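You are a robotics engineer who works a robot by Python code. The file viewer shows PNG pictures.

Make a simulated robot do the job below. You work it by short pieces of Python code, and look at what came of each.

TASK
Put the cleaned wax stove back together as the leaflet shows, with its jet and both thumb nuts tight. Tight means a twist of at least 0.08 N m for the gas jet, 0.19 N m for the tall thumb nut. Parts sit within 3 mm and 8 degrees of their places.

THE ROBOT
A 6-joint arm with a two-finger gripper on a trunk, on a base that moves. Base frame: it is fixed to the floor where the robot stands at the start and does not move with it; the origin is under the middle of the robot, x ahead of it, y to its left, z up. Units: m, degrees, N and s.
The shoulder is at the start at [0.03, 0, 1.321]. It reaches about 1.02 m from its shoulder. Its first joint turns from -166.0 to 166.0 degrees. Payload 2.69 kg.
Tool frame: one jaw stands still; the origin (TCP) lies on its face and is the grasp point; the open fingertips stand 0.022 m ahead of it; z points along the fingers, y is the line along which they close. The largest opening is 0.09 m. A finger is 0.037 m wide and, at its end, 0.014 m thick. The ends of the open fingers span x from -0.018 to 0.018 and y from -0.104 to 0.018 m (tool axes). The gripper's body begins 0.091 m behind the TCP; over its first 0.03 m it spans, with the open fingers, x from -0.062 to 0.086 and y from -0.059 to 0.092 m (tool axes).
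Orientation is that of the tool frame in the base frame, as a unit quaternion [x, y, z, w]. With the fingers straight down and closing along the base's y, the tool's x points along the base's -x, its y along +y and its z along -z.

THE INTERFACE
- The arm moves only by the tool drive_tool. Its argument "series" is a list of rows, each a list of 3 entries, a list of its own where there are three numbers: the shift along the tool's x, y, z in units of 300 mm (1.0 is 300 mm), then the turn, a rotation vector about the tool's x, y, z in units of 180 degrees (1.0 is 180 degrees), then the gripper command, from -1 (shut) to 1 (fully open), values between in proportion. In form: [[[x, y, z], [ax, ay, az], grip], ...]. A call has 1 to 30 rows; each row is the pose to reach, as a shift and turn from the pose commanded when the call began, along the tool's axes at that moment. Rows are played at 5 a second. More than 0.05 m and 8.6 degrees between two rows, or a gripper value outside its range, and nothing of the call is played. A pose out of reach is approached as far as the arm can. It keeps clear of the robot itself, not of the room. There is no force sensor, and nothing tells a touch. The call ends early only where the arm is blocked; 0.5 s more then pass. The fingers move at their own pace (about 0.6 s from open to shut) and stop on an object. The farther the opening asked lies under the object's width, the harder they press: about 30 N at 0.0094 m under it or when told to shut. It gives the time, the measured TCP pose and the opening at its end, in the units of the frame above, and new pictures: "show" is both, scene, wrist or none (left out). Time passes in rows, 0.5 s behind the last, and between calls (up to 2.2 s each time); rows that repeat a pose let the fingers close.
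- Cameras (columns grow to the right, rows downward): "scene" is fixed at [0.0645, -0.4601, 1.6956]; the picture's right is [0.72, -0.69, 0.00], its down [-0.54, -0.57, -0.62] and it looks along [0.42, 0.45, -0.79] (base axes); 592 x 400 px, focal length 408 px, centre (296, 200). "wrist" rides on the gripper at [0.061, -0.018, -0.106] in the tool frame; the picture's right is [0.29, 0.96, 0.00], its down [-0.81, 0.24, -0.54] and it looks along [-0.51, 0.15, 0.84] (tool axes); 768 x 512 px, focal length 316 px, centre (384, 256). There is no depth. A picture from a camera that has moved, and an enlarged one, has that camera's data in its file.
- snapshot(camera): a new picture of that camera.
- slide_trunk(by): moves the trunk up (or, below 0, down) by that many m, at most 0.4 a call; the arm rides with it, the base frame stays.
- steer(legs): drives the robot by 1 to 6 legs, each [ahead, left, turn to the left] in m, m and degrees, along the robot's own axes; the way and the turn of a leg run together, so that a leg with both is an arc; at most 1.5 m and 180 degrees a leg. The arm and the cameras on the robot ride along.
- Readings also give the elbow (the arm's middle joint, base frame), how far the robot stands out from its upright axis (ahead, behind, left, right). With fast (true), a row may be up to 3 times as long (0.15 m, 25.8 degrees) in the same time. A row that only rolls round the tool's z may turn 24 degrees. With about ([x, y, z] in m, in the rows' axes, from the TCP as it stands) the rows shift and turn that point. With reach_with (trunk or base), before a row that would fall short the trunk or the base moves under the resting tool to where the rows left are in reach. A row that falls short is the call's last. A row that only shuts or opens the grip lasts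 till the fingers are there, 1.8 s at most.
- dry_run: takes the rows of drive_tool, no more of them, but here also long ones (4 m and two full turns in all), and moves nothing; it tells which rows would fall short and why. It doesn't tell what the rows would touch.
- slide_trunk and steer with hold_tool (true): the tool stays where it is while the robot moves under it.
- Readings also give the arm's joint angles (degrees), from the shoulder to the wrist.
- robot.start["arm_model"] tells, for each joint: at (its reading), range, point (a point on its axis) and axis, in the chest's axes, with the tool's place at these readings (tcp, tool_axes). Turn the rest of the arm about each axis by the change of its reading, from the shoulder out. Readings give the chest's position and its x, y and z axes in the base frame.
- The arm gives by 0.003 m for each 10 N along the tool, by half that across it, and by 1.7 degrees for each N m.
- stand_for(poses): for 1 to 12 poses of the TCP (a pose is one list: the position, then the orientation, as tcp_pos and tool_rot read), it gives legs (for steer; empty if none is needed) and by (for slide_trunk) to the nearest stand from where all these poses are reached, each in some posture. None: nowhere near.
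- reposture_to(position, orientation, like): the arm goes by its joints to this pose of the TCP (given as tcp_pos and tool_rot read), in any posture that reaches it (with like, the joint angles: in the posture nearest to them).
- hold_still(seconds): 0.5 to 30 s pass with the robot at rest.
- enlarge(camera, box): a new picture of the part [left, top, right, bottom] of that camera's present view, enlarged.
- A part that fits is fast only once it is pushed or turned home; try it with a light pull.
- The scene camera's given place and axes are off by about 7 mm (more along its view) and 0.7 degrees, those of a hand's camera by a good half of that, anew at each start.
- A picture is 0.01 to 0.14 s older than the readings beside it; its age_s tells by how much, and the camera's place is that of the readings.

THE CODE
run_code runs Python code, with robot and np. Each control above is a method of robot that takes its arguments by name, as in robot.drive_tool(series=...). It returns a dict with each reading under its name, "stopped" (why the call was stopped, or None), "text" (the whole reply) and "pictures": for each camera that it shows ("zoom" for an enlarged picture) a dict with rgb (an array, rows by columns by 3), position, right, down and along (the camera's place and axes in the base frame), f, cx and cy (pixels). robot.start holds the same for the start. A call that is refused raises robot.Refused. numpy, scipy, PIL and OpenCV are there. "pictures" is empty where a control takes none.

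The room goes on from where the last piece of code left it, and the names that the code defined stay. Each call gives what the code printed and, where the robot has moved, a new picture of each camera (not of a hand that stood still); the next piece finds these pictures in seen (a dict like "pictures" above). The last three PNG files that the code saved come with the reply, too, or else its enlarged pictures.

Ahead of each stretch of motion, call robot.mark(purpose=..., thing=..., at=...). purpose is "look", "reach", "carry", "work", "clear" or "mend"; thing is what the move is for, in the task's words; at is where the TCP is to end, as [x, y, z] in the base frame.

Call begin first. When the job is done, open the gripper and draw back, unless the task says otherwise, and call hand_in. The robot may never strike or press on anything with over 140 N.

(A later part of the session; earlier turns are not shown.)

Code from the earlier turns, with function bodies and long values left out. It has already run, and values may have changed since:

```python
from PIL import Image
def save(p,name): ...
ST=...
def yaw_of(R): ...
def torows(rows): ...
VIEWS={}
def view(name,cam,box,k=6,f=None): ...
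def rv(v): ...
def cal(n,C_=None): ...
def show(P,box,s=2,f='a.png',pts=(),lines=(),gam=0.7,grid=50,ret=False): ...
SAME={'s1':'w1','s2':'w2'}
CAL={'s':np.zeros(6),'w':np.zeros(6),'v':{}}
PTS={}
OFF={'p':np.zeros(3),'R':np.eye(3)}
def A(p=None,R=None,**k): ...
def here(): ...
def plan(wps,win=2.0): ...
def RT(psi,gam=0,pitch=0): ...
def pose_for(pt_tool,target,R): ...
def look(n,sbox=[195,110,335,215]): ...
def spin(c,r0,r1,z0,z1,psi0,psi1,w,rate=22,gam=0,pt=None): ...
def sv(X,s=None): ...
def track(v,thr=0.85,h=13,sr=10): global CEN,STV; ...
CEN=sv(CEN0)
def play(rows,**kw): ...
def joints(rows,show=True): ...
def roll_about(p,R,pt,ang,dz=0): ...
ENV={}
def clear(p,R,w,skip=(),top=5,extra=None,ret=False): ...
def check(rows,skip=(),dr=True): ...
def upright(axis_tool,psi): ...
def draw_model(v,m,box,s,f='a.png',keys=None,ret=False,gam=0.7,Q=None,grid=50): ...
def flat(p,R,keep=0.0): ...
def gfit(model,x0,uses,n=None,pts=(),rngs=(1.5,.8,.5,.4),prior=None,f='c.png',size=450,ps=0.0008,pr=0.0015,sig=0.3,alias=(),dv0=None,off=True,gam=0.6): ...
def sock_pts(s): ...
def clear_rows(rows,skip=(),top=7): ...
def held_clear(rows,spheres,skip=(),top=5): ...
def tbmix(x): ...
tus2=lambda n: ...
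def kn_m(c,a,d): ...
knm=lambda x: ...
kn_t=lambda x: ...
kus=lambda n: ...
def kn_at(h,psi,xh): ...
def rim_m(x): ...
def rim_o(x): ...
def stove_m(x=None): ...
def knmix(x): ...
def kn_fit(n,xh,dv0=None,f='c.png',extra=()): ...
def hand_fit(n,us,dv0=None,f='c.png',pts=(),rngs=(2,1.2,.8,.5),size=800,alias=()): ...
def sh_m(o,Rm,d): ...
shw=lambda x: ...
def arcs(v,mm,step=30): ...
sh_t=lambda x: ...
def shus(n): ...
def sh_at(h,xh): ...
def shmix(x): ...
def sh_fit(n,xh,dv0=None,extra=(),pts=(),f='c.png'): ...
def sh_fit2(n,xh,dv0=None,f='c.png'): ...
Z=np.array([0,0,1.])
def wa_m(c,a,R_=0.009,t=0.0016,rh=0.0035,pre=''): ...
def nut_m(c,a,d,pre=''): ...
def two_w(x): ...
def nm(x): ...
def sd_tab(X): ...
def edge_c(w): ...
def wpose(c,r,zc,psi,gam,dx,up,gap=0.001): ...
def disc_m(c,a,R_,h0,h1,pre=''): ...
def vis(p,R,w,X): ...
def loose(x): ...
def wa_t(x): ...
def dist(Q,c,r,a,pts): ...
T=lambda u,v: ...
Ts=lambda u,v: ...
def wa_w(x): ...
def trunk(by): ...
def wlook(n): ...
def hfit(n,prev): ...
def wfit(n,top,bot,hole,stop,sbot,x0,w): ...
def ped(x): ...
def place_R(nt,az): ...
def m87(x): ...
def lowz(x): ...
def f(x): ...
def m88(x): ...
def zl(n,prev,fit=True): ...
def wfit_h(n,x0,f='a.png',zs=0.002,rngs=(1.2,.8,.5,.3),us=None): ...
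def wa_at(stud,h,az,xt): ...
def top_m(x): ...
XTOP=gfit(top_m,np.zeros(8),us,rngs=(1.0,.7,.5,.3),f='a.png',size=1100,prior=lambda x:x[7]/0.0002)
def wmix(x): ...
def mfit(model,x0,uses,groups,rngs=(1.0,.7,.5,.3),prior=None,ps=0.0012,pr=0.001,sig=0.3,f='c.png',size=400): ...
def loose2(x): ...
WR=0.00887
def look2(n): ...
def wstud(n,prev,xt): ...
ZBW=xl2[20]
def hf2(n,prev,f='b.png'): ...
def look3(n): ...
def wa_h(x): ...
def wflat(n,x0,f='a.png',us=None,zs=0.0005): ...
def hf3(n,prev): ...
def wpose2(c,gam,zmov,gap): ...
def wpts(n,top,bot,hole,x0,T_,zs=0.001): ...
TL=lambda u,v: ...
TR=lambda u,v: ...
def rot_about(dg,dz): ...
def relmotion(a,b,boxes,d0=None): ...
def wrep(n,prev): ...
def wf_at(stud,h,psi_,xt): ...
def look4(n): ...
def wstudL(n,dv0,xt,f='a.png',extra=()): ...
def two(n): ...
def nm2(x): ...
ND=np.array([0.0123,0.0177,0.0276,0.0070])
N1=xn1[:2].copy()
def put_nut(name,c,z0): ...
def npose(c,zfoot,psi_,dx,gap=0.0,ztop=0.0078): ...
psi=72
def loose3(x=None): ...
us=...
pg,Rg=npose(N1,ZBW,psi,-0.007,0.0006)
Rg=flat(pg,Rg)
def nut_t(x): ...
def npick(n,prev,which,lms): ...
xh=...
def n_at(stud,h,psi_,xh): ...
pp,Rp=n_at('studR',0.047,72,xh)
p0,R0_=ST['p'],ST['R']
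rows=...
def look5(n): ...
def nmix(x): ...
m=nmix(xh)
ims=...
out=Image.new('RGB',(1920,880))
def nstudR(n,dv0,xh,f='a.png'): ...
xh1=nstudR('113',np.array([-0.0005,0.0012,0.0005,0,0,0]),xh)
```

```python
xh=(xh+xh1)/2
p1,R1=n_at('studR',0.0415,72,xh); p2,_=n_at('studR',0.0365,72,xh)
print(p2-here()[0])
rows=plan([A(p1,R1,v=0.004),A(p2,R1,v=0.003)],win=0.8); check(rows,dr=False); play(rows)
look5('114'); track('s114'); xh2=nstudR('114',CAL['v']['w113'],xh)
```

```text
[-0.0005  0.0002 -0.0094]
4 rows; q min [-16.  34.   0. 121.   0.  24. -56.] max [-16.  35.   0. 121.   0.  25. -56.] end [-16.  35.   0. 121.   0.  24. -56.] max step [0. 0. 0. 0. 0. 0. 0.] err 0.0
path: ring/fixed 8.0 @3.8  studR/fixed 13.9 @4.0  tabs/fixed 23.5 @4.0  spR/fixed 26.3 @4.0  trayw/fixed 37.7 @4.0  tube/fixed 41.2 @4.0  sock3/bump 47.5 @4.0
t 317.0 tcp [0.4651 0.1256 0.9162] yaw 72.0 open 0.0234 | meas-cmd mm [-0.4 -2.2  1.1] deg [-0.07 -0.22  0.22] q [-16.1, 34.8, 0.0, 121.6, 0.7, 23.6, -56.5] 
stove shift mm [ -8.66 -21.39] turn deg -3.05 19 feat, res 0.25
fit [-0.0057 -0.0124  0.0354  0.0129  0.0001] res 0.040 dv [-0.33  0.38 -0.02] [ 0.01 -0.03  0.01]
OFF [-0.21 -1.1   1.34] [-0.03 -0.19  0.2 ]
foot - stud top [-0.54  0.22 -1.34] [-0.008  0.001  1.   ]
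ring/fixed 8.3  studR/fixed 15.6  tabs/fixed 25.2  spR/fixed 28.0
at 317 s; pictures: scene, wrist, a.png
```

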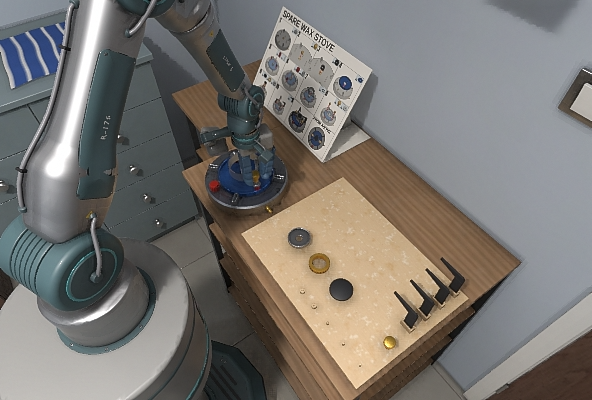

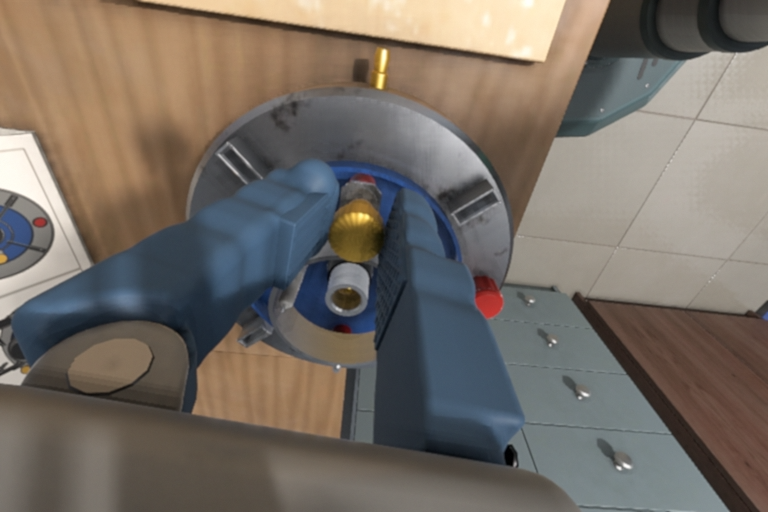

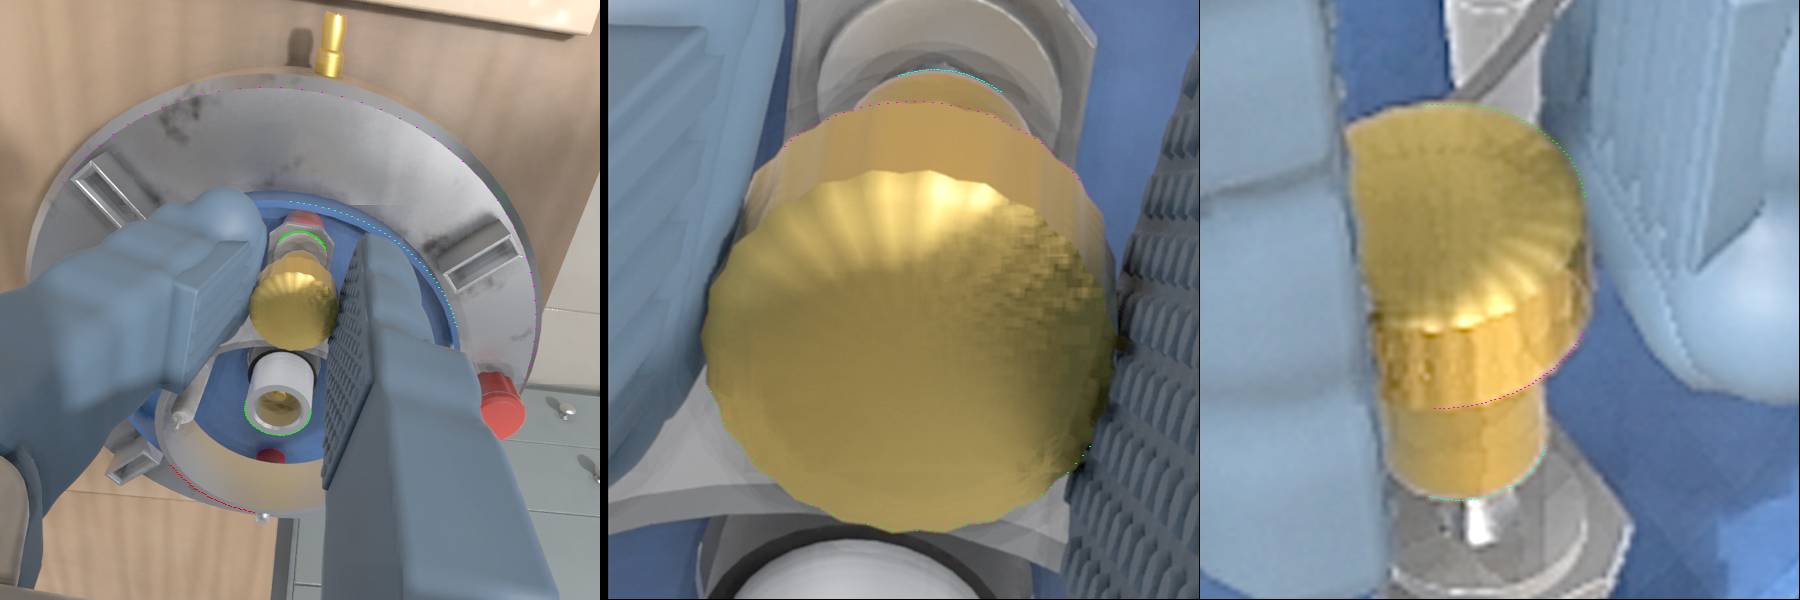

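```python
rows=plan([dict(p=ST['p']+[0.0004,-0.0001,-0.0055],v=0.0025)],win=0.8); play(rows)
look5('115'); track('s115'); xh2=nstudR('115',CAL['v']['w114'],xh)
```

```text
t 318.0 tcp [0.464  0.1257 0.9107] yaw 72.0 open 0.0234 | meas-cmd mm [-1.9 -2.   1.1] deg [0.05 0.   0.22] q [-16.0, 35.6, 0.0, 121.4, 0.8, 23.2, -56.8] 
stove shift mm [ -8.95 -21.64] turn deg -3.31 20 feat, res 0.21
fit [-0.0057 -0.0123  0.0357  0.0076  0.0045] res 0.035 dv [ 0.67 -0.03 -0.93] [ 0.   -0.04 -0.04]
OFF [-0.4  -1.47  0.52] [ 0.05 -0.02  0.19]
foot - stud top [ 0.03 -0.02 -7.94] [0.002 0.003 1.   ]
ring/fixed 7.9  studR/fixed 10.8  tabs/fixed 18.9  spR/fixed 21.7
at 318 s; pictures: scene, wrist, a.png
```

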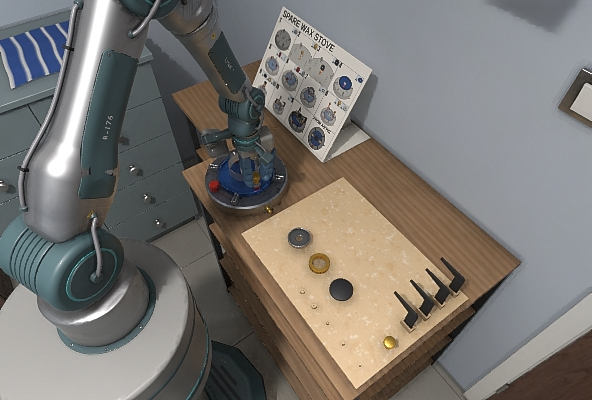

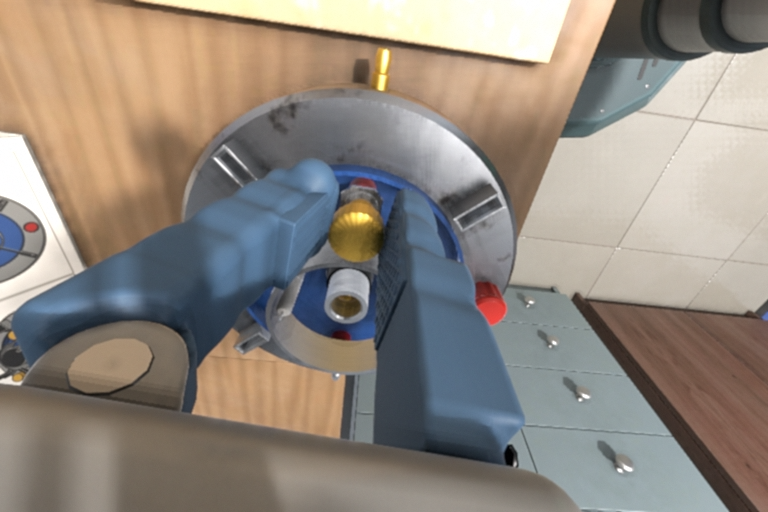

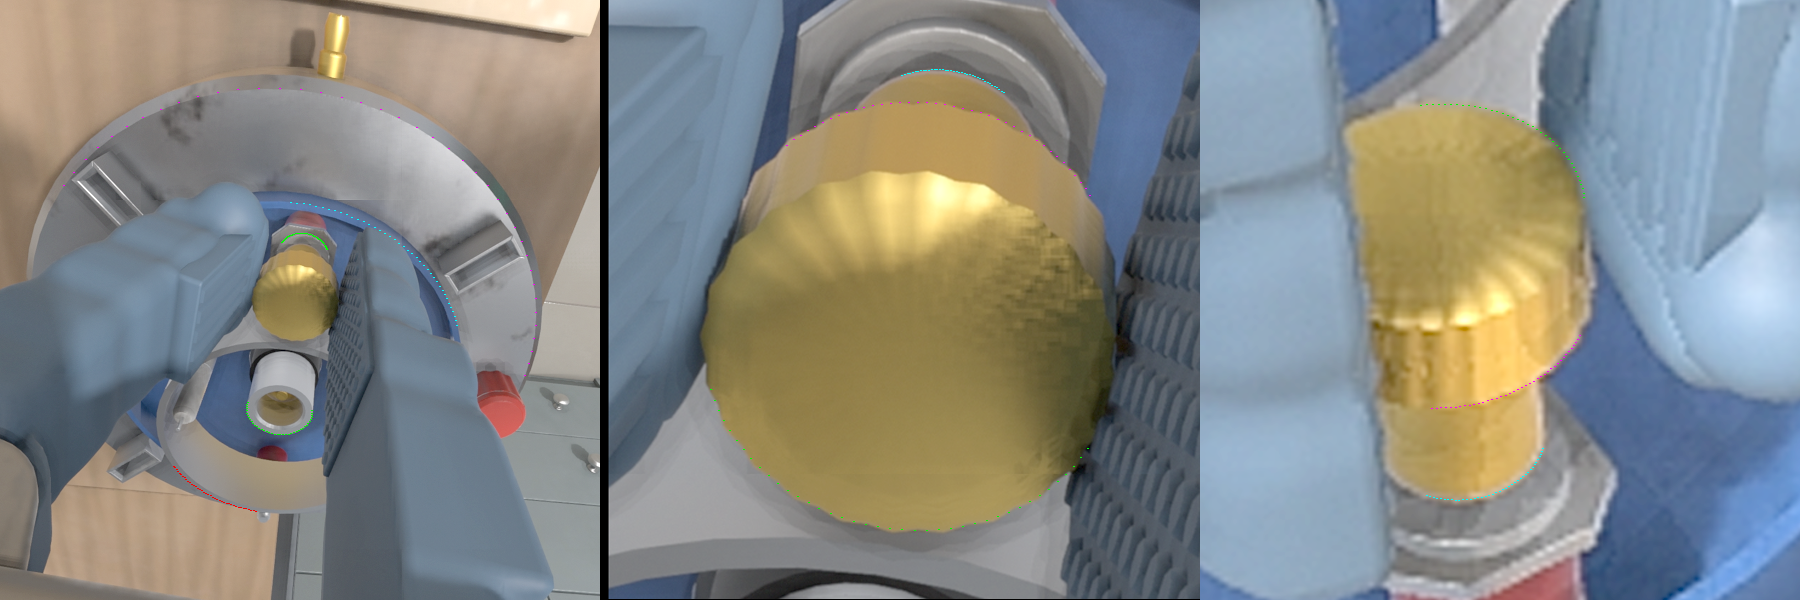

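```python
rows=plan([dict(p=ST['p']+[0,0,-0.0035],v=0.002)],win=0.8); play(rows)
look5('116'); track('s116'); xh2=nstudR('116',CAL['v']['w115'],xh)
```

```text
t 318.8 tcp [0.464  0.1257 0.9106] yaw 72.2 open 0.0234 | meas-cmd mm [-1.9 -2.   4.5] deg [ 0.09 -0.25  0.38] q [-16.0, 35.7, 0.0, 121.5, 0.8, 22.8, -56.8] 
stove shift mm [ -8.96 -21.62] turn deg -3.31 20 feat, res 0.22
fit [-0.0057 -0.0122  0.0358  0.0068  0.007 ] res 0.036 dv [ 1.06  0.33 -0.28] [ 0.   -0.03 -0.02]
OFF [-0.26 -1.44  3.89] [ 0.08 -0.24  0.25]
foot - stud top [ 0.19  0.06 -8.1 ] [-0.001  0.004  1.   ]
ring/fixed 7.7  studR/fixed 10.6  tabs/fixed 18.7  spR/fixed 21.5
at 319 s; pictures: scene, wrist, a.png
```

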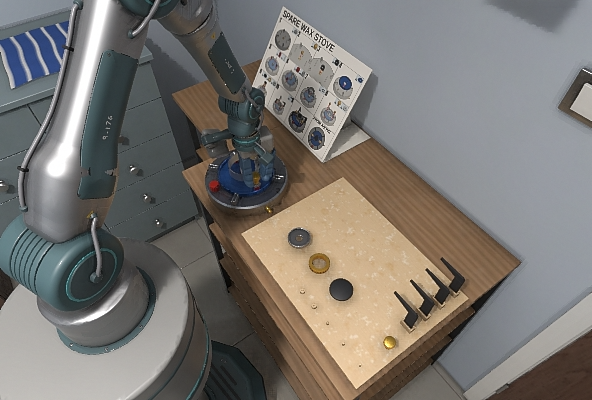

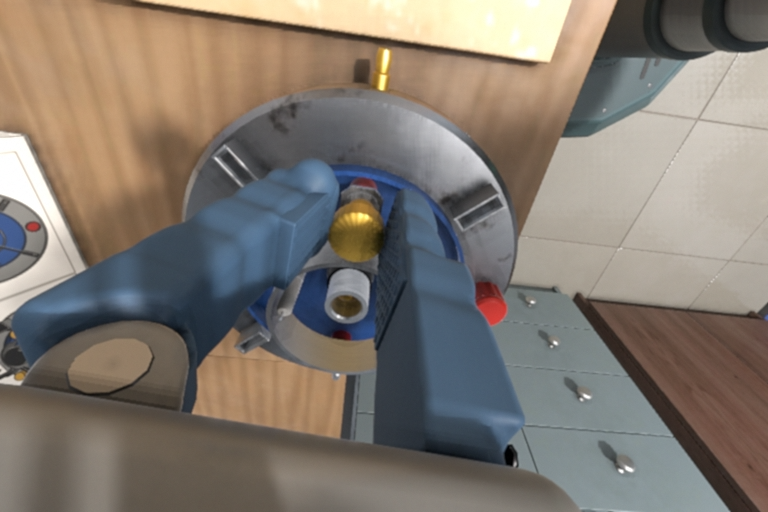

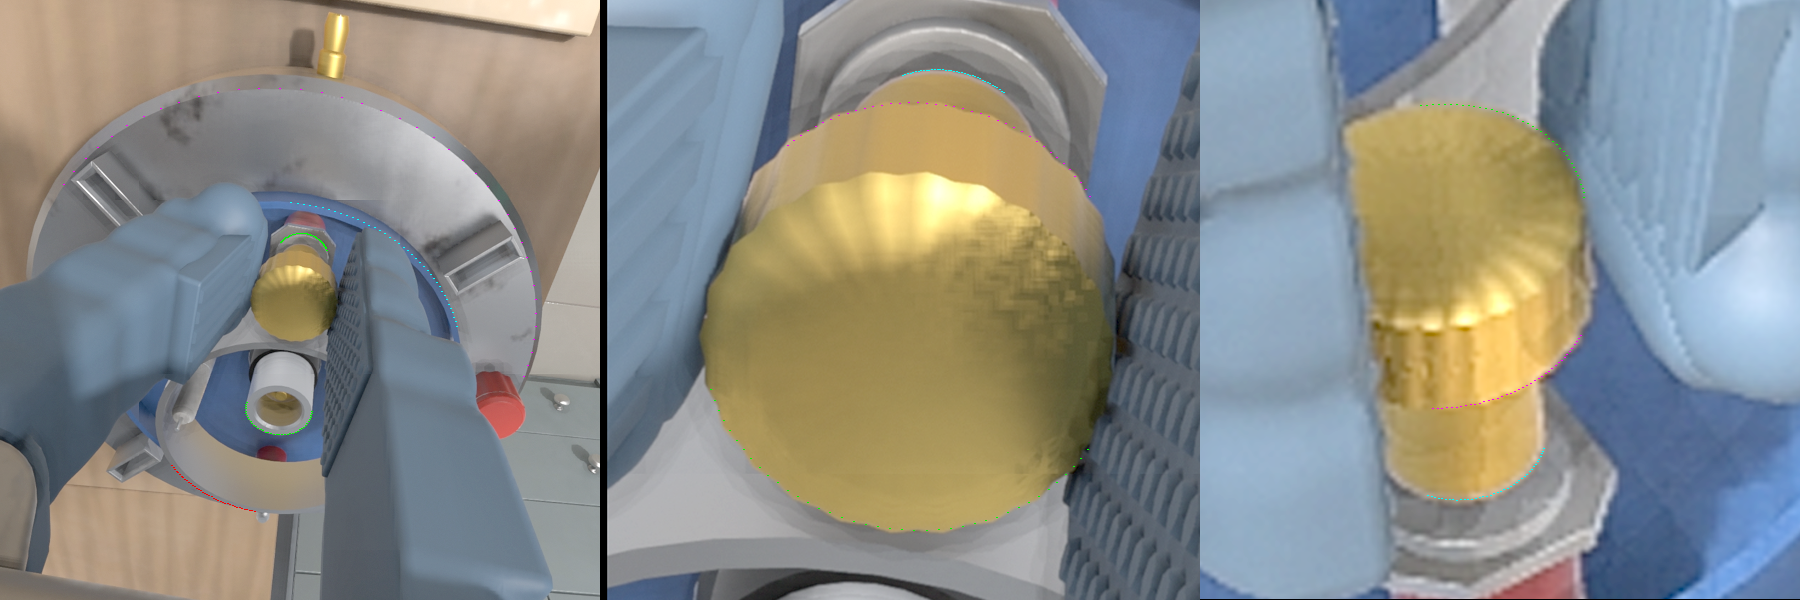

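```python
import inspect
view('tmp','wrist',[0,0,768,512],2,'a.png'); view('tmp2','scene',[195,110,335,215],6,'b.png'); view('tmp3','wrist',[300,150,450,300],6,'c.png')
```

```text
at 319 s; pictures: a.png, b.png, c.png
```

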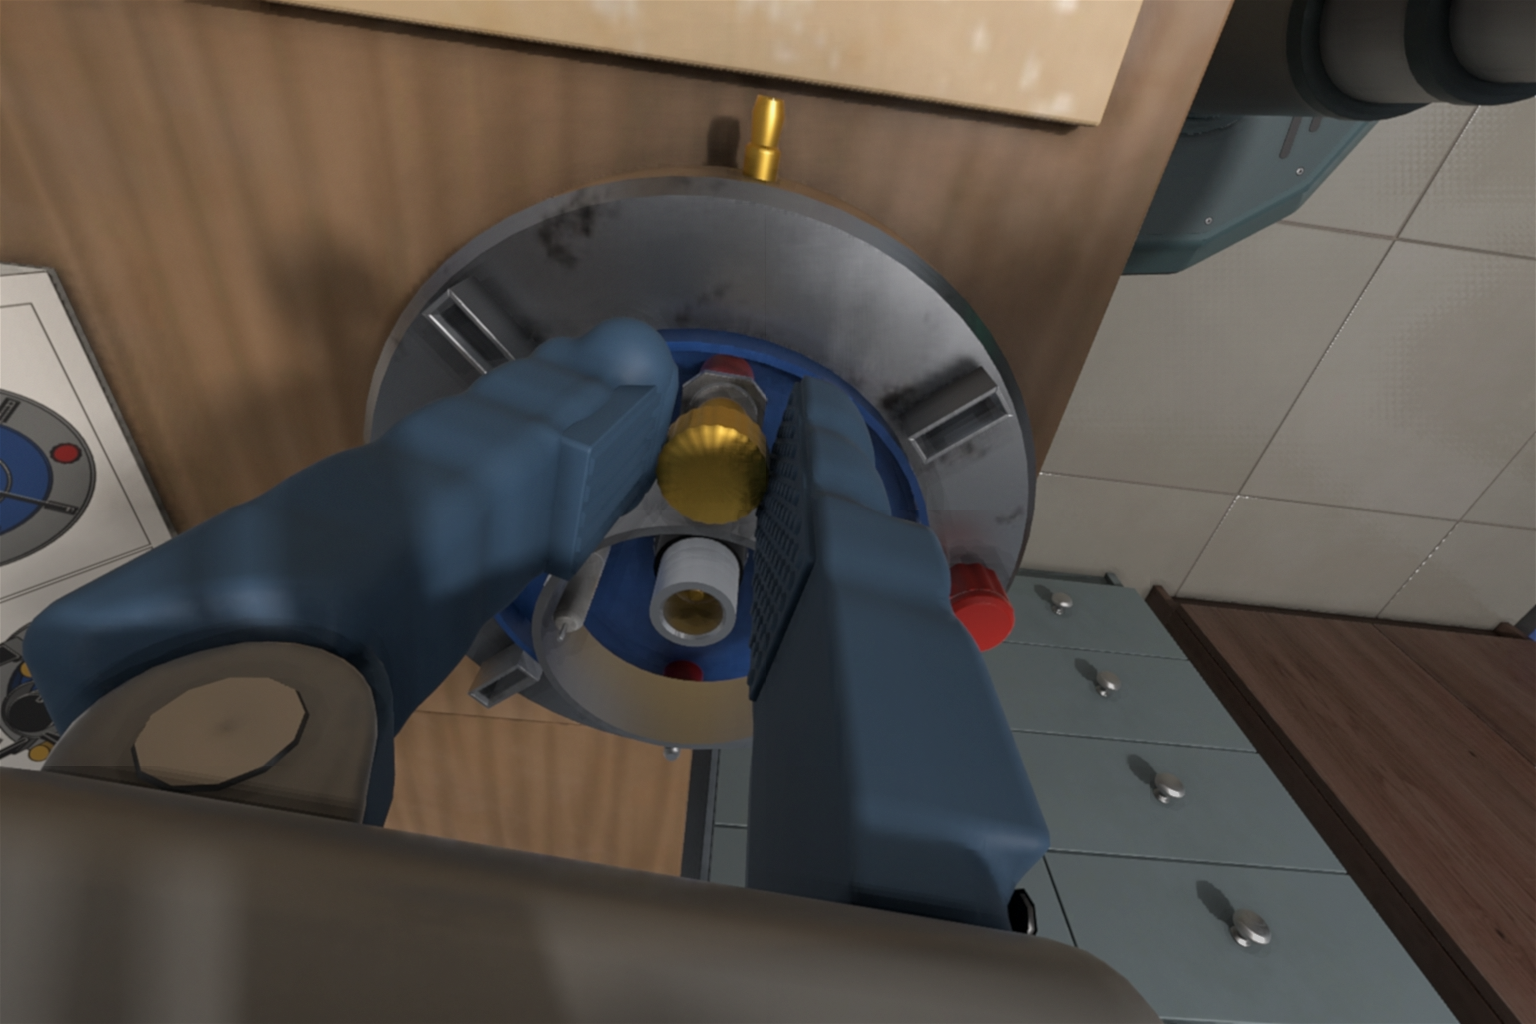

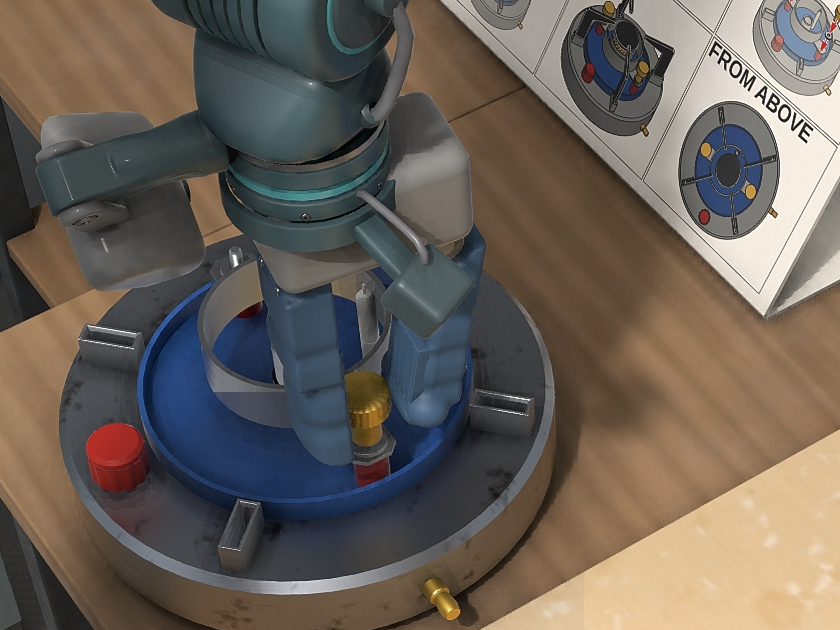

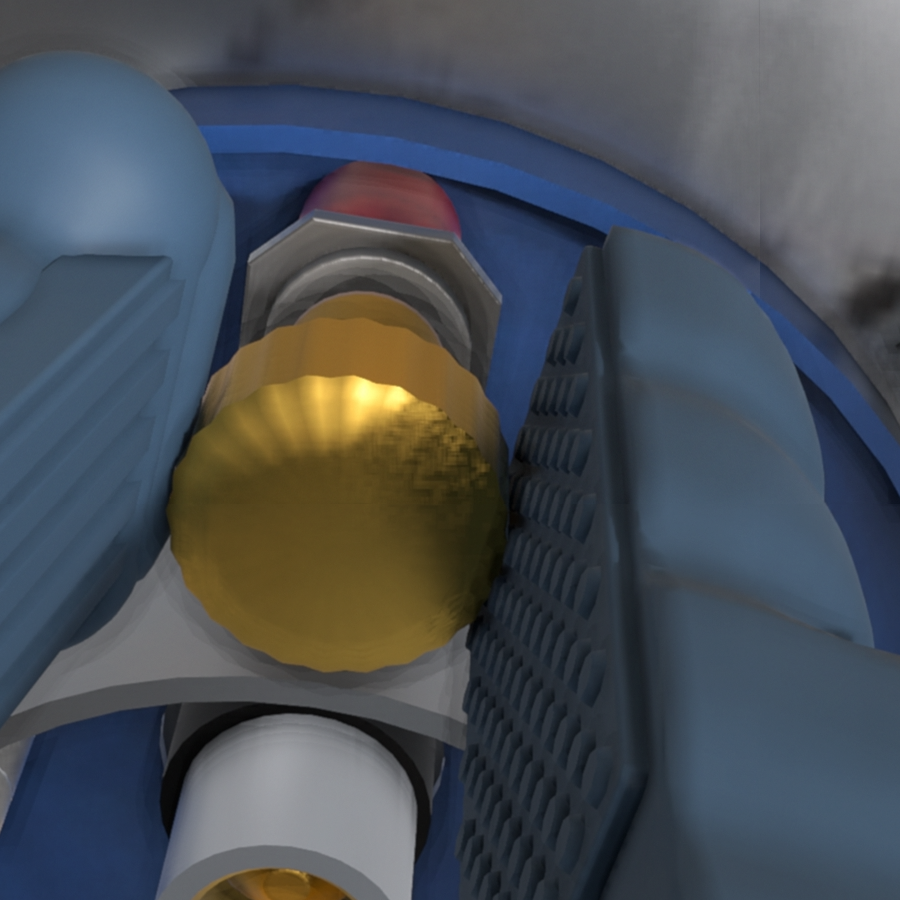

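```python
p,R=cal('w116')['tool']; print(p,yaw_of(R),xh)
cN=sv(PTS['studR']); print(cN,CEN)
for a in range(0,35,5):
    p2,R2=roll_about(p,R,xh[:3],a); print(a,'%.1f'%yaw_of(R2),end=' '); clear(p2,R2,0.0234,top=3); print('    open',end=' '); clear(p2,R2,0.030,top=3)
print(list(ENV))
```

```text
[0.4657 0.1263 0.91  ] 72.05563124168056 [-0.0058 -0.0122  0.0356  0.007  -0.0003]
[0.4787 0.128  0.8822] [0.4912 0.1897 0.8426]
0 72.1 ring/fixed 7.7  studR/fixed 10.6  tabs/fixed 18.7
    open ring/fixed 7.7  studR/fixed 10.6  tabs/fixed 18.7
5 67.1 ring/fixed 6.5  studR/fixed 10.6  tabs/fixed 18.7
    open ring/fixed 6.5  studR/fixed 10.6  tabs/fixed 18.7
10 62.1 ring/fixed 5.1  studR/fixed 10.6  tabs/fixed 18.7
    open ring/fixed 5.1  studR/fixed 10.6  tabs/fixed 18.7
15 57.1 ring/fixed 3.3  studR/fixed 10.6  tabs/fixed 18.7
    open ring/fixed 3.3  studR/fixed 10.6  tabs/fixed 18.7
20 52.1 ring/fixed 1.4  studR/fixed 10.7  tabs/fixed 18.7
    open ring/fixed 1.4  studR/fixed 10.7  tabs/fixed 18.7
25 47.1 ring/fixed -0.5  studR/fixed 10.7  tabs/fixed 18.7
    open ring/fixed -0.5  studR/fixed 10.7  tabs/fixed 18.7
30 42.1 ring/fixed -1.7  studR/fixed 10.7  tabs/fixed 18.7
    open ring/fixed -1.7  studR/fixed 10.7  tabs/fixed 18.7
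['board', 'table', 'leaflet', 'stove', 'jet', 'pin', 'studL', 'studR', 'valve', 'valveflange', 'sock0', 'sock1', 'sock2', 'sock3', 'nut2', 'bowl', 'crown', 'cap', 'peg1', 'peg2', 'collar', 'trayw', 'trayf', 'spR', 'spL', 'sup0', 'sup1', 'sup2', 'sup3', 'ign', 'ignel', 'tube', 'knob', 'ring', 'tabs', 'ped1', 'pg1', 'ped2', 'pg2']
at 319 s; pictures: none, as the robot has not moved
```

```python
cN=sv(PTS['studR']).copy(); ZT0=CEN[2]+0.0317+ND[2]
rows=[]
for a,dz in ((4,0),(10,0),(14,0.001),(14,0.003)):
    p2,R2=roll_about(ST['p'],ST['R'],xh[:3],a,dz); rows.append((p2,R2,0.0185))
rows+=[(p2,R2,0.031)]*2
OFF['p'][2]=0.0010
sv_=dict(ST); ST['p'],ST['R'],ST['w']=rows[-1]
pa,Ra=here(); R3=RT(58)
ptop=np.r_[cN[:2],ZT0+0.024+0.0035]
rows2=plan([A(pa+Ra[:,1]*0.002+[0,0,0.003],Ra,n=0.6),A(np.r_[(pa+Ra[:,1]*0.002)[:2],ptop[2]+0.001],R3,v=0.012,n=1.6),A(ptop,R3,v=0.012,n=1.4)],win=1.0)
ST.update(sv_)
put_nut('nutR',cN,CEN[2]+0.0317)
for r_ in rows2: print(((r_[0]+OFF['p']-cN)*1e3).round(1),end=' '); clear(r_[0]+OFF['p'],OFF['R']@r_[1],0.031,top=3)
robot.mark(purpose='work',thing='thumb nut',at=[float(v) for v in ptop])
play(rows+rows2); look5('117')
view('tmp','wrist',[250,100,500,350],4,'a.png'); save(VIEWS['s117'],'b.png')
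```

```text
[-14.1   2.2  30.3] nutR/fixed 0.2  ring/fixed 3.8  studR/fixed 13.1
[-14.7   2.6  38.9] nutR/fixed 1.0  ring/fixed 7.7  studR/fixed 19.9
[-13.    2.3  46.9] nutR/fixed 4.8  ring/fixed 14.7  studR/fixed 26.2
[-4.5  0.8 47.5] nutR/fixed 5.2  ring/fixed 14.7  studR/fixed 24.8
[ 0.   0.  47.2] nutR/fixed 4.9  ring/fixed 14.4  studR/fixed 24.3
t 321.7 tcp [0.478  0.128  0.9282] yaw 57.7 open 0.0304 | meas-cmd mm [-0.9 -1.5 -0.2] deg [ 0.33  0.02 -0.01] q [-15.8, 34.2, 0.0, 119.2, 0.5, 26.6, -42.4]
at 322 s; pictures: scene, wrist, a.png, b.png
```

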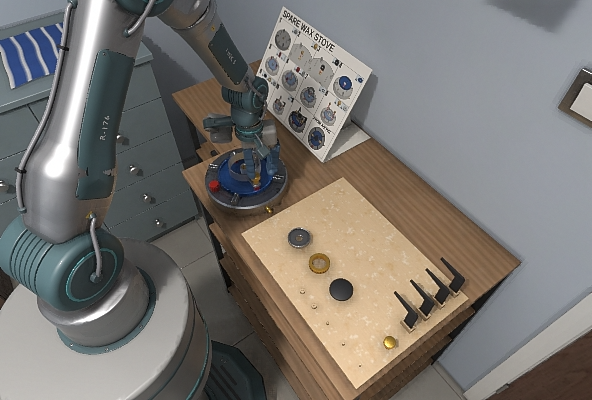

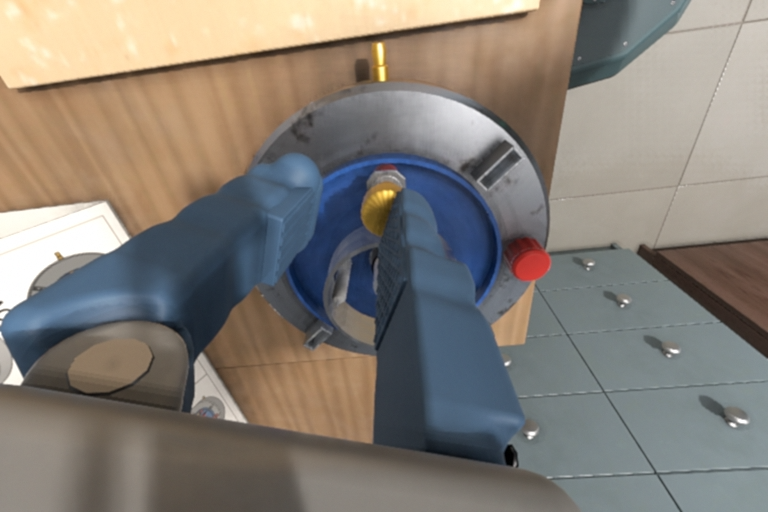

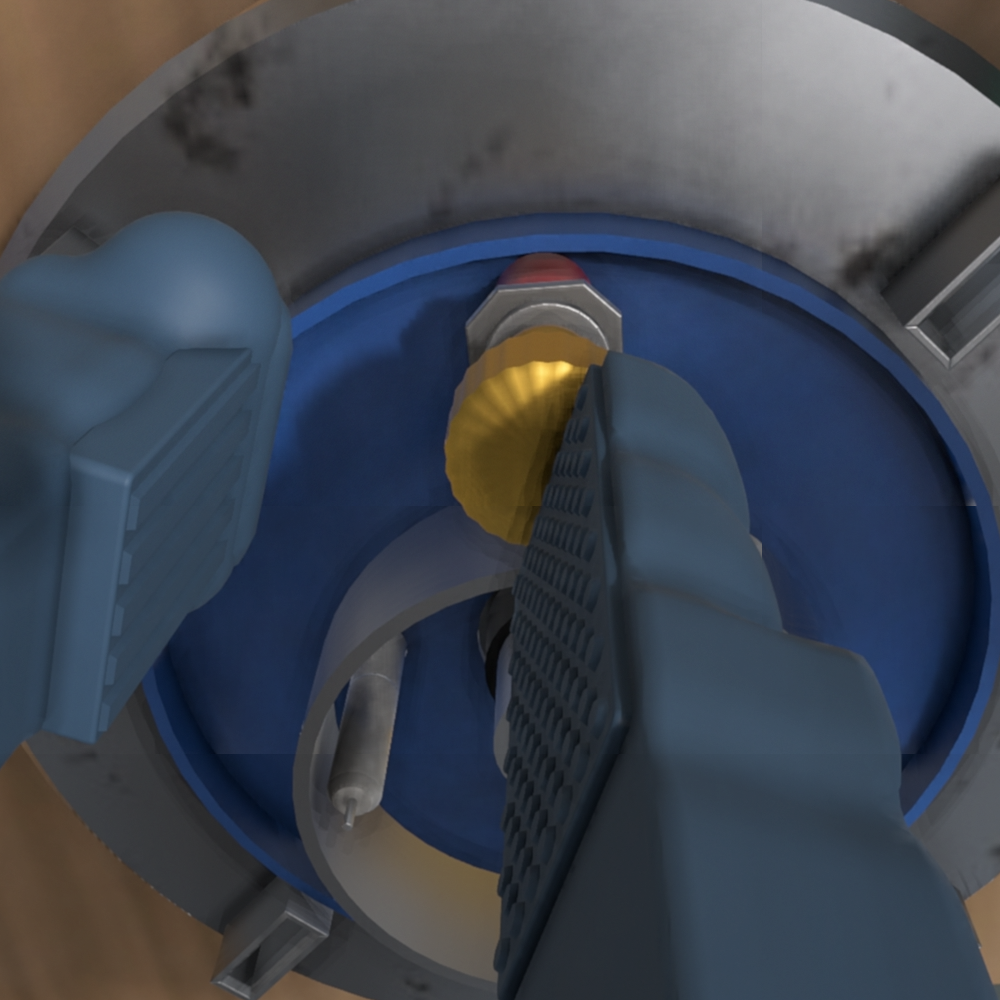

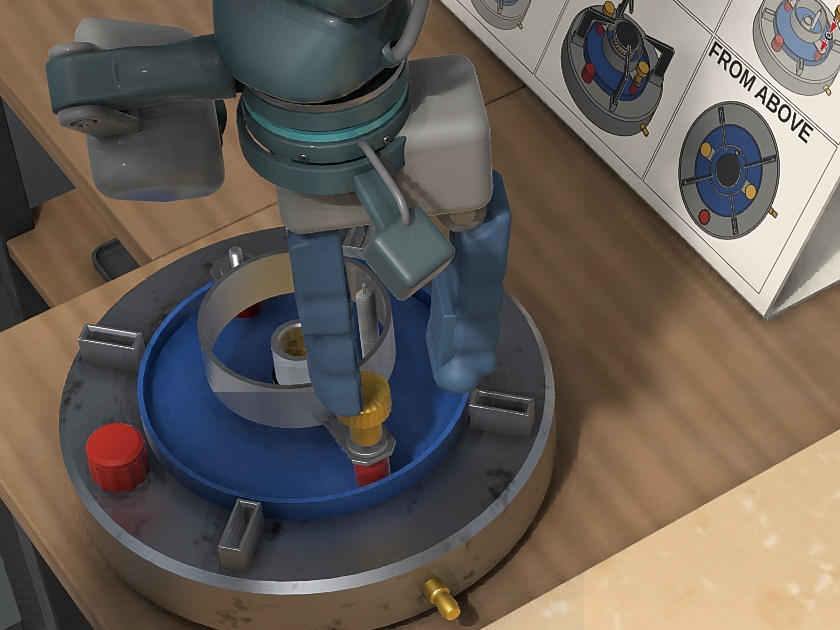

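```python
track('s117')
def nworld(stud):
    def mod(x):
        m=top_m(XTOP); c=np.r_[sv(PTS[stud])[:2]+x[:2],CEN[2]+x[2]]; m.update(nut_m(c,Z,ND,'q')); m['wash']=(np.r_[sv(PTS[stud])[:2],CEN[2]+0.0278],WR,Z); return m
    return mod
w='w117'; z='z117'; s='s117'
us=[(w,'tbtop',(80,280)),(w,'r1',(-85,55)),(w,'ttop',(-70,50)),(z,'qhb',(-50,15)),(z,'qht',(-160,-20)),(s,'qhb',(-10,80)),(s,'qht',(20,170)),(s,'qfoot',(-50,70))]
x=gfit(nworld('studR'),[0,0,0.0317],us,'117',dv0=CAL['v']['w116'],alias=[z],rngs=(1.6,1.2,.8,.5,.4),f='a.png',size=600,ps=0.0015,pr=0.002,prior=lambda x:x[:2]/0.0003)
p,R=cal(w)['tool']; print(((p+R[:,2]*0.024-cN)*1e3).round(2),R[:,2])
```

```text
stove shift mm [ -9.   -21.51] turn deg -3.24 19 feat, res 0.29
fit [-0.0001 -0.0002  0.0319] res 0.041 dv [-0.34  0.6   0.62] [-0.09 -0.05  0.01]
OFF [ 0.1  -0.71  0.76] [ 0.13 -0.01  0.08]
[ 0.27  0.74 22.92] [-0.0041  0.0009 -1.    ]
at 322 s; pictures: a.png
```

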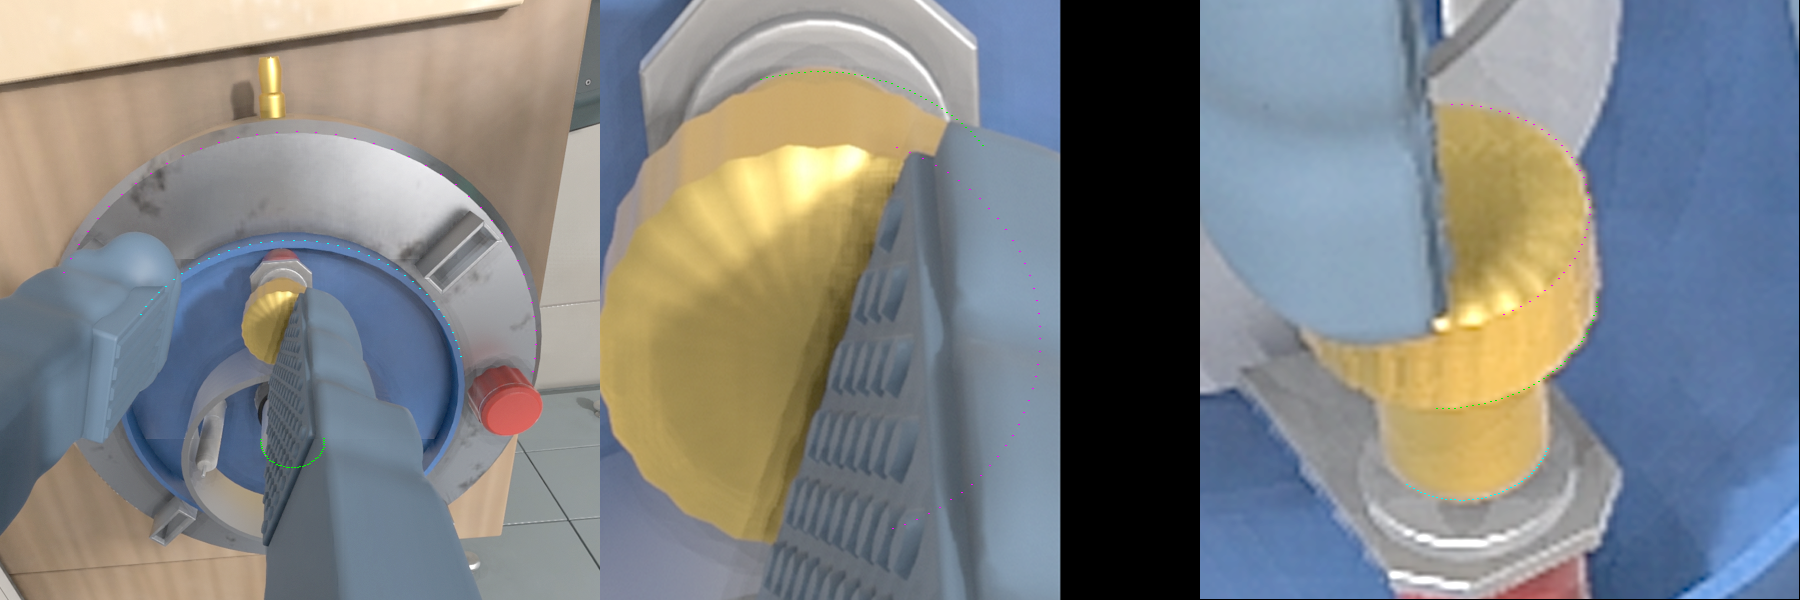

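```python
cN=sv(PTS['studR']).copy()
for ps in range(180,-161,-20):
    print(ps,end=' '); clear(np.r_[cN[:2],CEN[2]+0.0554+0.024],RT(ps),0.031,skip=('nutR','studR'),top=3)
print(robot.start['arm_model'][-1] if isinstance(robot.start['arm_model'],list) else robot.start['arm_model'])
```

```text
180 ring/tip 11.8  tube/tip 24.2  ignel/tip 29.7
160 ring/tip 12.8  ignel/bump 21.3  ign/tip 23.3
140 ring/edge 9.0  ignel/bump 19.5  ign/bump 22.5
120 ring/edge 9.0  ignel/bump 21.0  ign/tip 23.3
100 ring/fixed 8.7  ignel/tip 29.3  ign/tip 29.5
80 ring/fixed 7.7  tabs/fixed 30.7  spR/fixed 32.9
60 ring/fixed 7.2  tabs/fixed 30.7  spR/fixed 32.9
40 ring/fixed 7.6  tabs/fixed 30.7  spR/fixed 32.9
20 ring/fixed 9.4  tabs/fixed 30.7  spR/fixed 32.9
0 ring/fixed 12.3  tabs/fixed 30.7  spR/fixed 32.9
-20 ring/fixed 12.6  tabs/fixed 30.7  spR/fixed 32.9
-40 ring/fixed 9.9  tabs/fixed 30.7  spR/fixed 32.9
-60 ring/fixed 7.7  tabs/fixed 30.7  spR/fixed 32.9
-80 ring/fixed 7.2  tabs/fixed 30.7  spR/fixed 32.9
-100 ring/fixed 7.6  tabs/fixed 30.7  spR/fixed 32.9
-120 ring/fixed 8.5  tabs/fixed 30.7  spR/fixed 32.9
-140 ring/edge 9.0  tabs/fixed 30.7  tube/tip 31.5
-160 ring/edge 9.0  tube/tip 25.2  tabs/fixed 30.7
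{'at': [-72.81, 30.45, 0.0, 120.37, 0.02, 29.11, 72.78], 'range': [[-164.0, 164.0], [-84.0, 118.0], [0.0, 0.0], [2.0, 147.0], [-164.0, 164.0], [-115.0, 115.0], [-172.0, 172.0]], 'point': [[0.0287, -0.0027, -0.1724], [0.0285, -0.0031, 0.0007], [0.0466, 0.0555, 0.1058], [0.099, 0.225, 0.3309], [0.1265, 0.314, 0.2458], [0.1635, 0.4331, 0.0239], [0.1636, 0.4334, -0.0461]], 'axis': [[0.0011, 0.0024, -1.0], [-0.9553, 0.2956, -0.0004], [0.0, 0.0, 0.0], [-0.9553, 0.2956, -0.0004], [0.1451, 0.4678, -0.8718], [-0.9552, 0.2959, -0.0002], [0.0013, 0.0035, -1.0]], 'slides': [False, False, False, False, False, False, False], 'tcp': [0.1638, 0.434, -0.2141], 'tool_axes': [[-1.0, -0.0001, -0.0013], [-0.0001, 1.0, 0.0035], [0.0013, 0.0035, -1.0]]}
at 322 s; pictures: none, as the robot has not moved
```

```python
def rollrows(c,z0,z1,psi0,psi1,w,rate=23):
    return spin(c,0,0,z0,z1,psi0,psi1,w,rate)
def torows_u(rows):
    out=torows(rows); prev=np.zeros(3)
    for r in out:
        v=np.array(r[1]); n=np.linalg.norm(v)
        if n>1e-6:
            alt=v*(n-2)/n
            if np.linalg.norm(alt-prev)<np.linalg.norm(v-prev): v=alt
        r[1]=[float(a) for a in v]; prev=v
    return out
ZT=CEN[2]+0.0319+ND[2]+0.024
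rows=plan([A(np.r_[cN[:2],ZT-0.0035],RT(58),v=0.005)],win=0.8)+rollrows(cN,ZT-0.0035,ZT-0.004,58,-140,0.031)
print(len(rows)); joints(rows)
for f in (torows,torows_u):
    try: print(robot.dry_run(series=f(rows))['text'])
    except Exception as e: print('ref',e)
print(np.round([r[1] for r in torows_u(rows)],3))
```

```text
13
13 rows; q min [-16.  35.   0. 119.  -1.  26. -41.] max [-16.  35.   0. 119.  -0.  27. 157.] end [-16.  35.   0. 119.  -1.  26. 157.] max step [ 0.  0.  0.  0.  0.  1. 23.] err 0.0
would fall short: row 12, 13 (row 12: joint 6 at its end (1 is at the shoulder); short by 0.002 m and 38.0 degrees; another posture of the arm reaches the last pose; with reach_with the robot looks for a place from which the rows are in reach)
every row is in reach
[[ 0.    -0.    -0.   ]
 [ 0.001 -0.    -0.001]
 [ 0.001 -0.    -0.001]
 [ 0.001 -0.001  0.056]
 [ 0.001 -0.001  0.171]
 [ 0.001 -0.001  0.297]
 [ 0.001 -0.001  0.423]
 [ 0.001 -0.001  0.549]
 [ 0.    -0.002  0.675]
 [-0.    -0.002  0.801]
 [-0.    -0.002  0.927]
 [-0.001 -0.002  1.042]
 [-0.001 -0.002  1.099]]
at 322 s; pictures: scene, wrist
```

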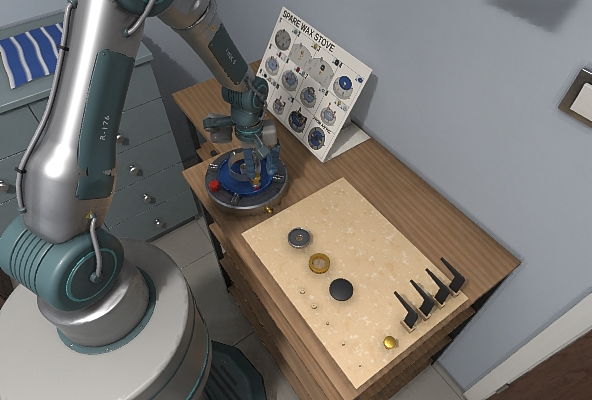

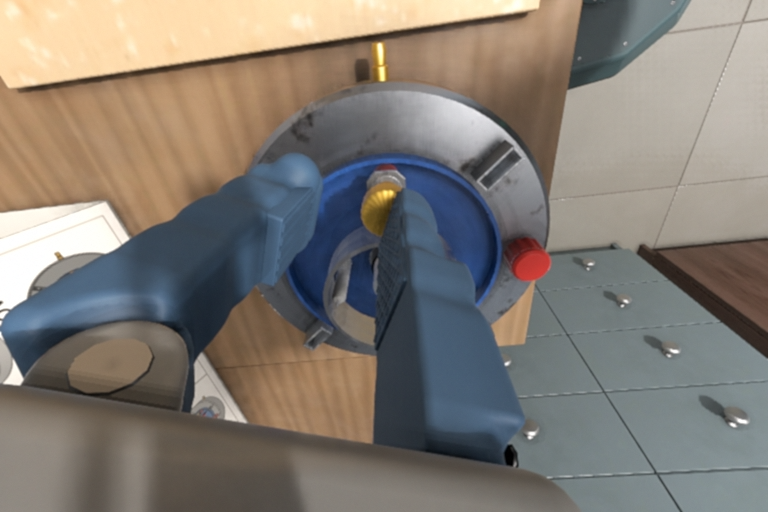

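```python
torows0=torows
def torows(rows):
    out=torows0(rows); prev=np.zeros(3)
    for r in out:
        v=np.array(r[1]); n=np.linalg.norm(v)
        if n>0.05:
            alt=v*(n-2)/n
            if np.linalg.norm(alt-prev)<np.linalg.norm(v-prev): v=alt
        r[1]=[float(a) for a in v]; prev=v
    return out
robot.mark(purpose='work',thing='thumb nut',at=[float(cN[0]),float(cN[1]),float(ZT)])
play(rows); look5('118')
view('tmp','wrist',[250,100,500,350],4,'a.png'); save(VIEWS['s118'],'b.png'); track('s118')
```

```text
t 324.7 tcp [0.4792 0.1271 0.9266] yaw -140.0 open 0.0304 | meas-cmd mm [ 0.6 -1.7  5.3] deg [-0.26 -0.27  0.07] q [-16.0, 34.6, 0.0, 119.3, -1.1, 25.9, 157.0] 
stove shift mm [ -9.04 -21.51] turn deg -3.24 18 feat, res 0.20
at 325 s; pictures: scene, wrist, a.png, b.png
```

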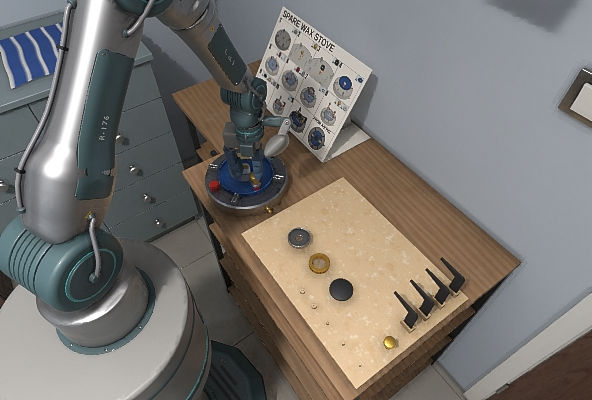

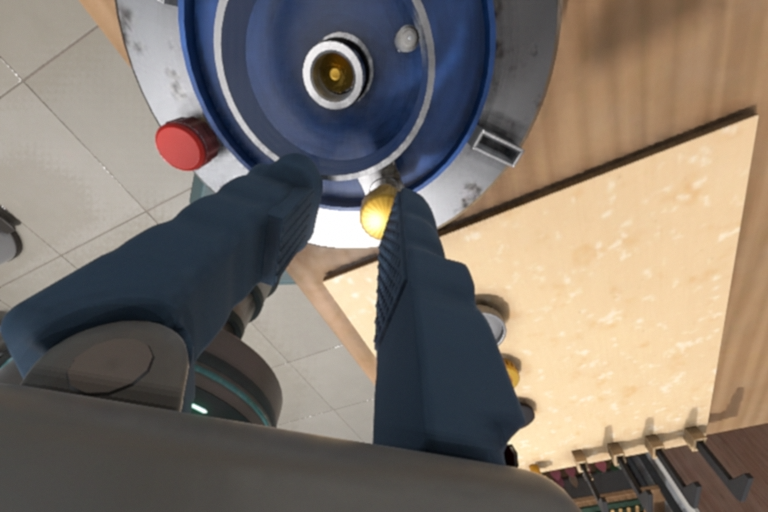

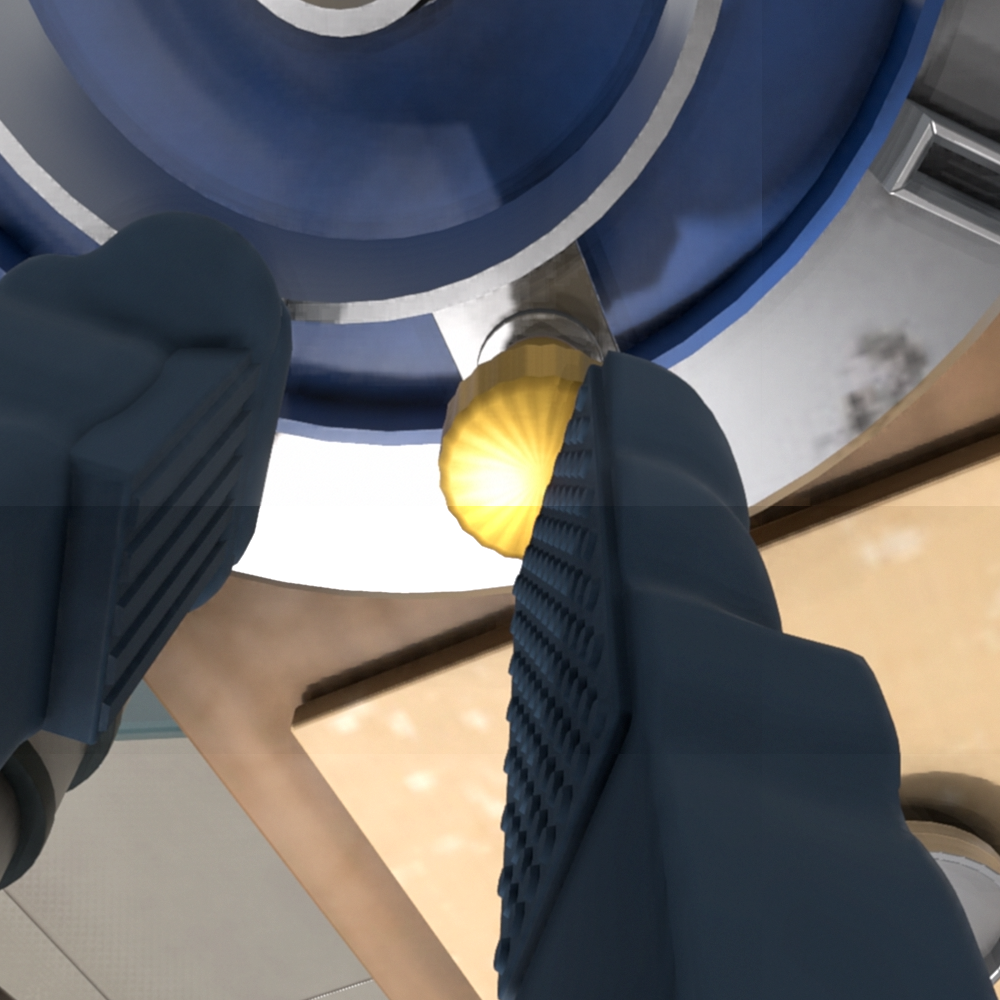

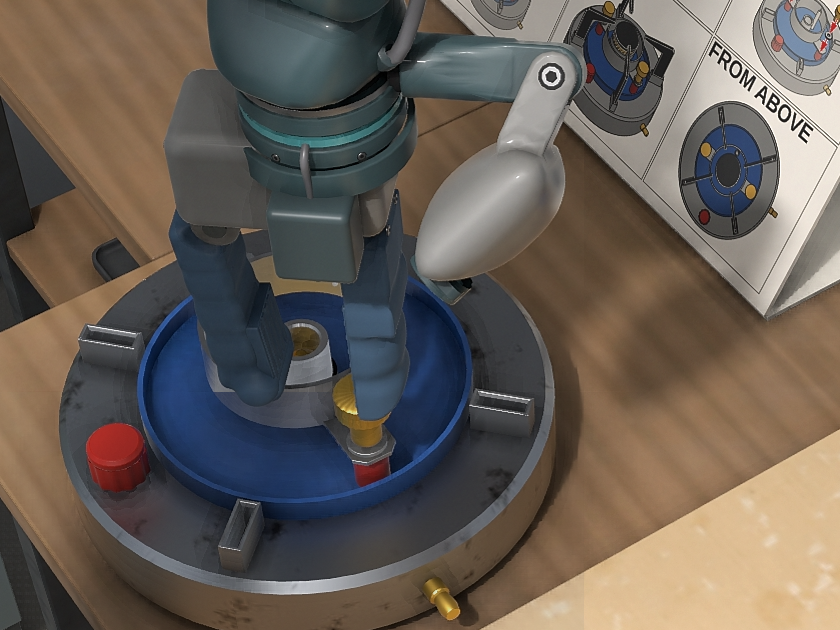

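```python
def nheight(n,stud='studR',h0=0.0315,f='c.png',us=None):
    s='s'+n; us=us or [(s,'qfoot',(-40,50))]
    x=gfit(nworld(stud),[-0.0001,-0.0002,h0],[(s,)+u[1:] for u in us],None,rngs=(1.2,.8,.5,.4),f=f,size=500,prior=lambda x:(x[:2]-[-0.0001,-0.0002])/0.00002); print('foot +%.2f'%(x[2]*1e3)); return x[2]
for n in ('116','117','118'): nheight(n)
ims=[Image.fromarray(np.asarray(VIEWS['s'+n]['rgb']).astype(np.uint8)).crop((325,360,415,480)).resize((540,720),Image.BICUBIC) for n in ('116','117','118')]
o=Image.new('RGB',(1620,720)); [o.paste(im,(i*540,0)) for i,im in enumerate(ims)]; o.save('a.png')
```

```text
fit [-0.0001 -0.0002  0.0318] res 0.010
foot +31.84
fit [-0.0001 -0.0002  0.0319] res 0.019
foot +31.92
fit [-0.0001 -0.0002  0.0315] res 0.019
foot +31.48
at 325 s; pictures: c.png, a.png
```

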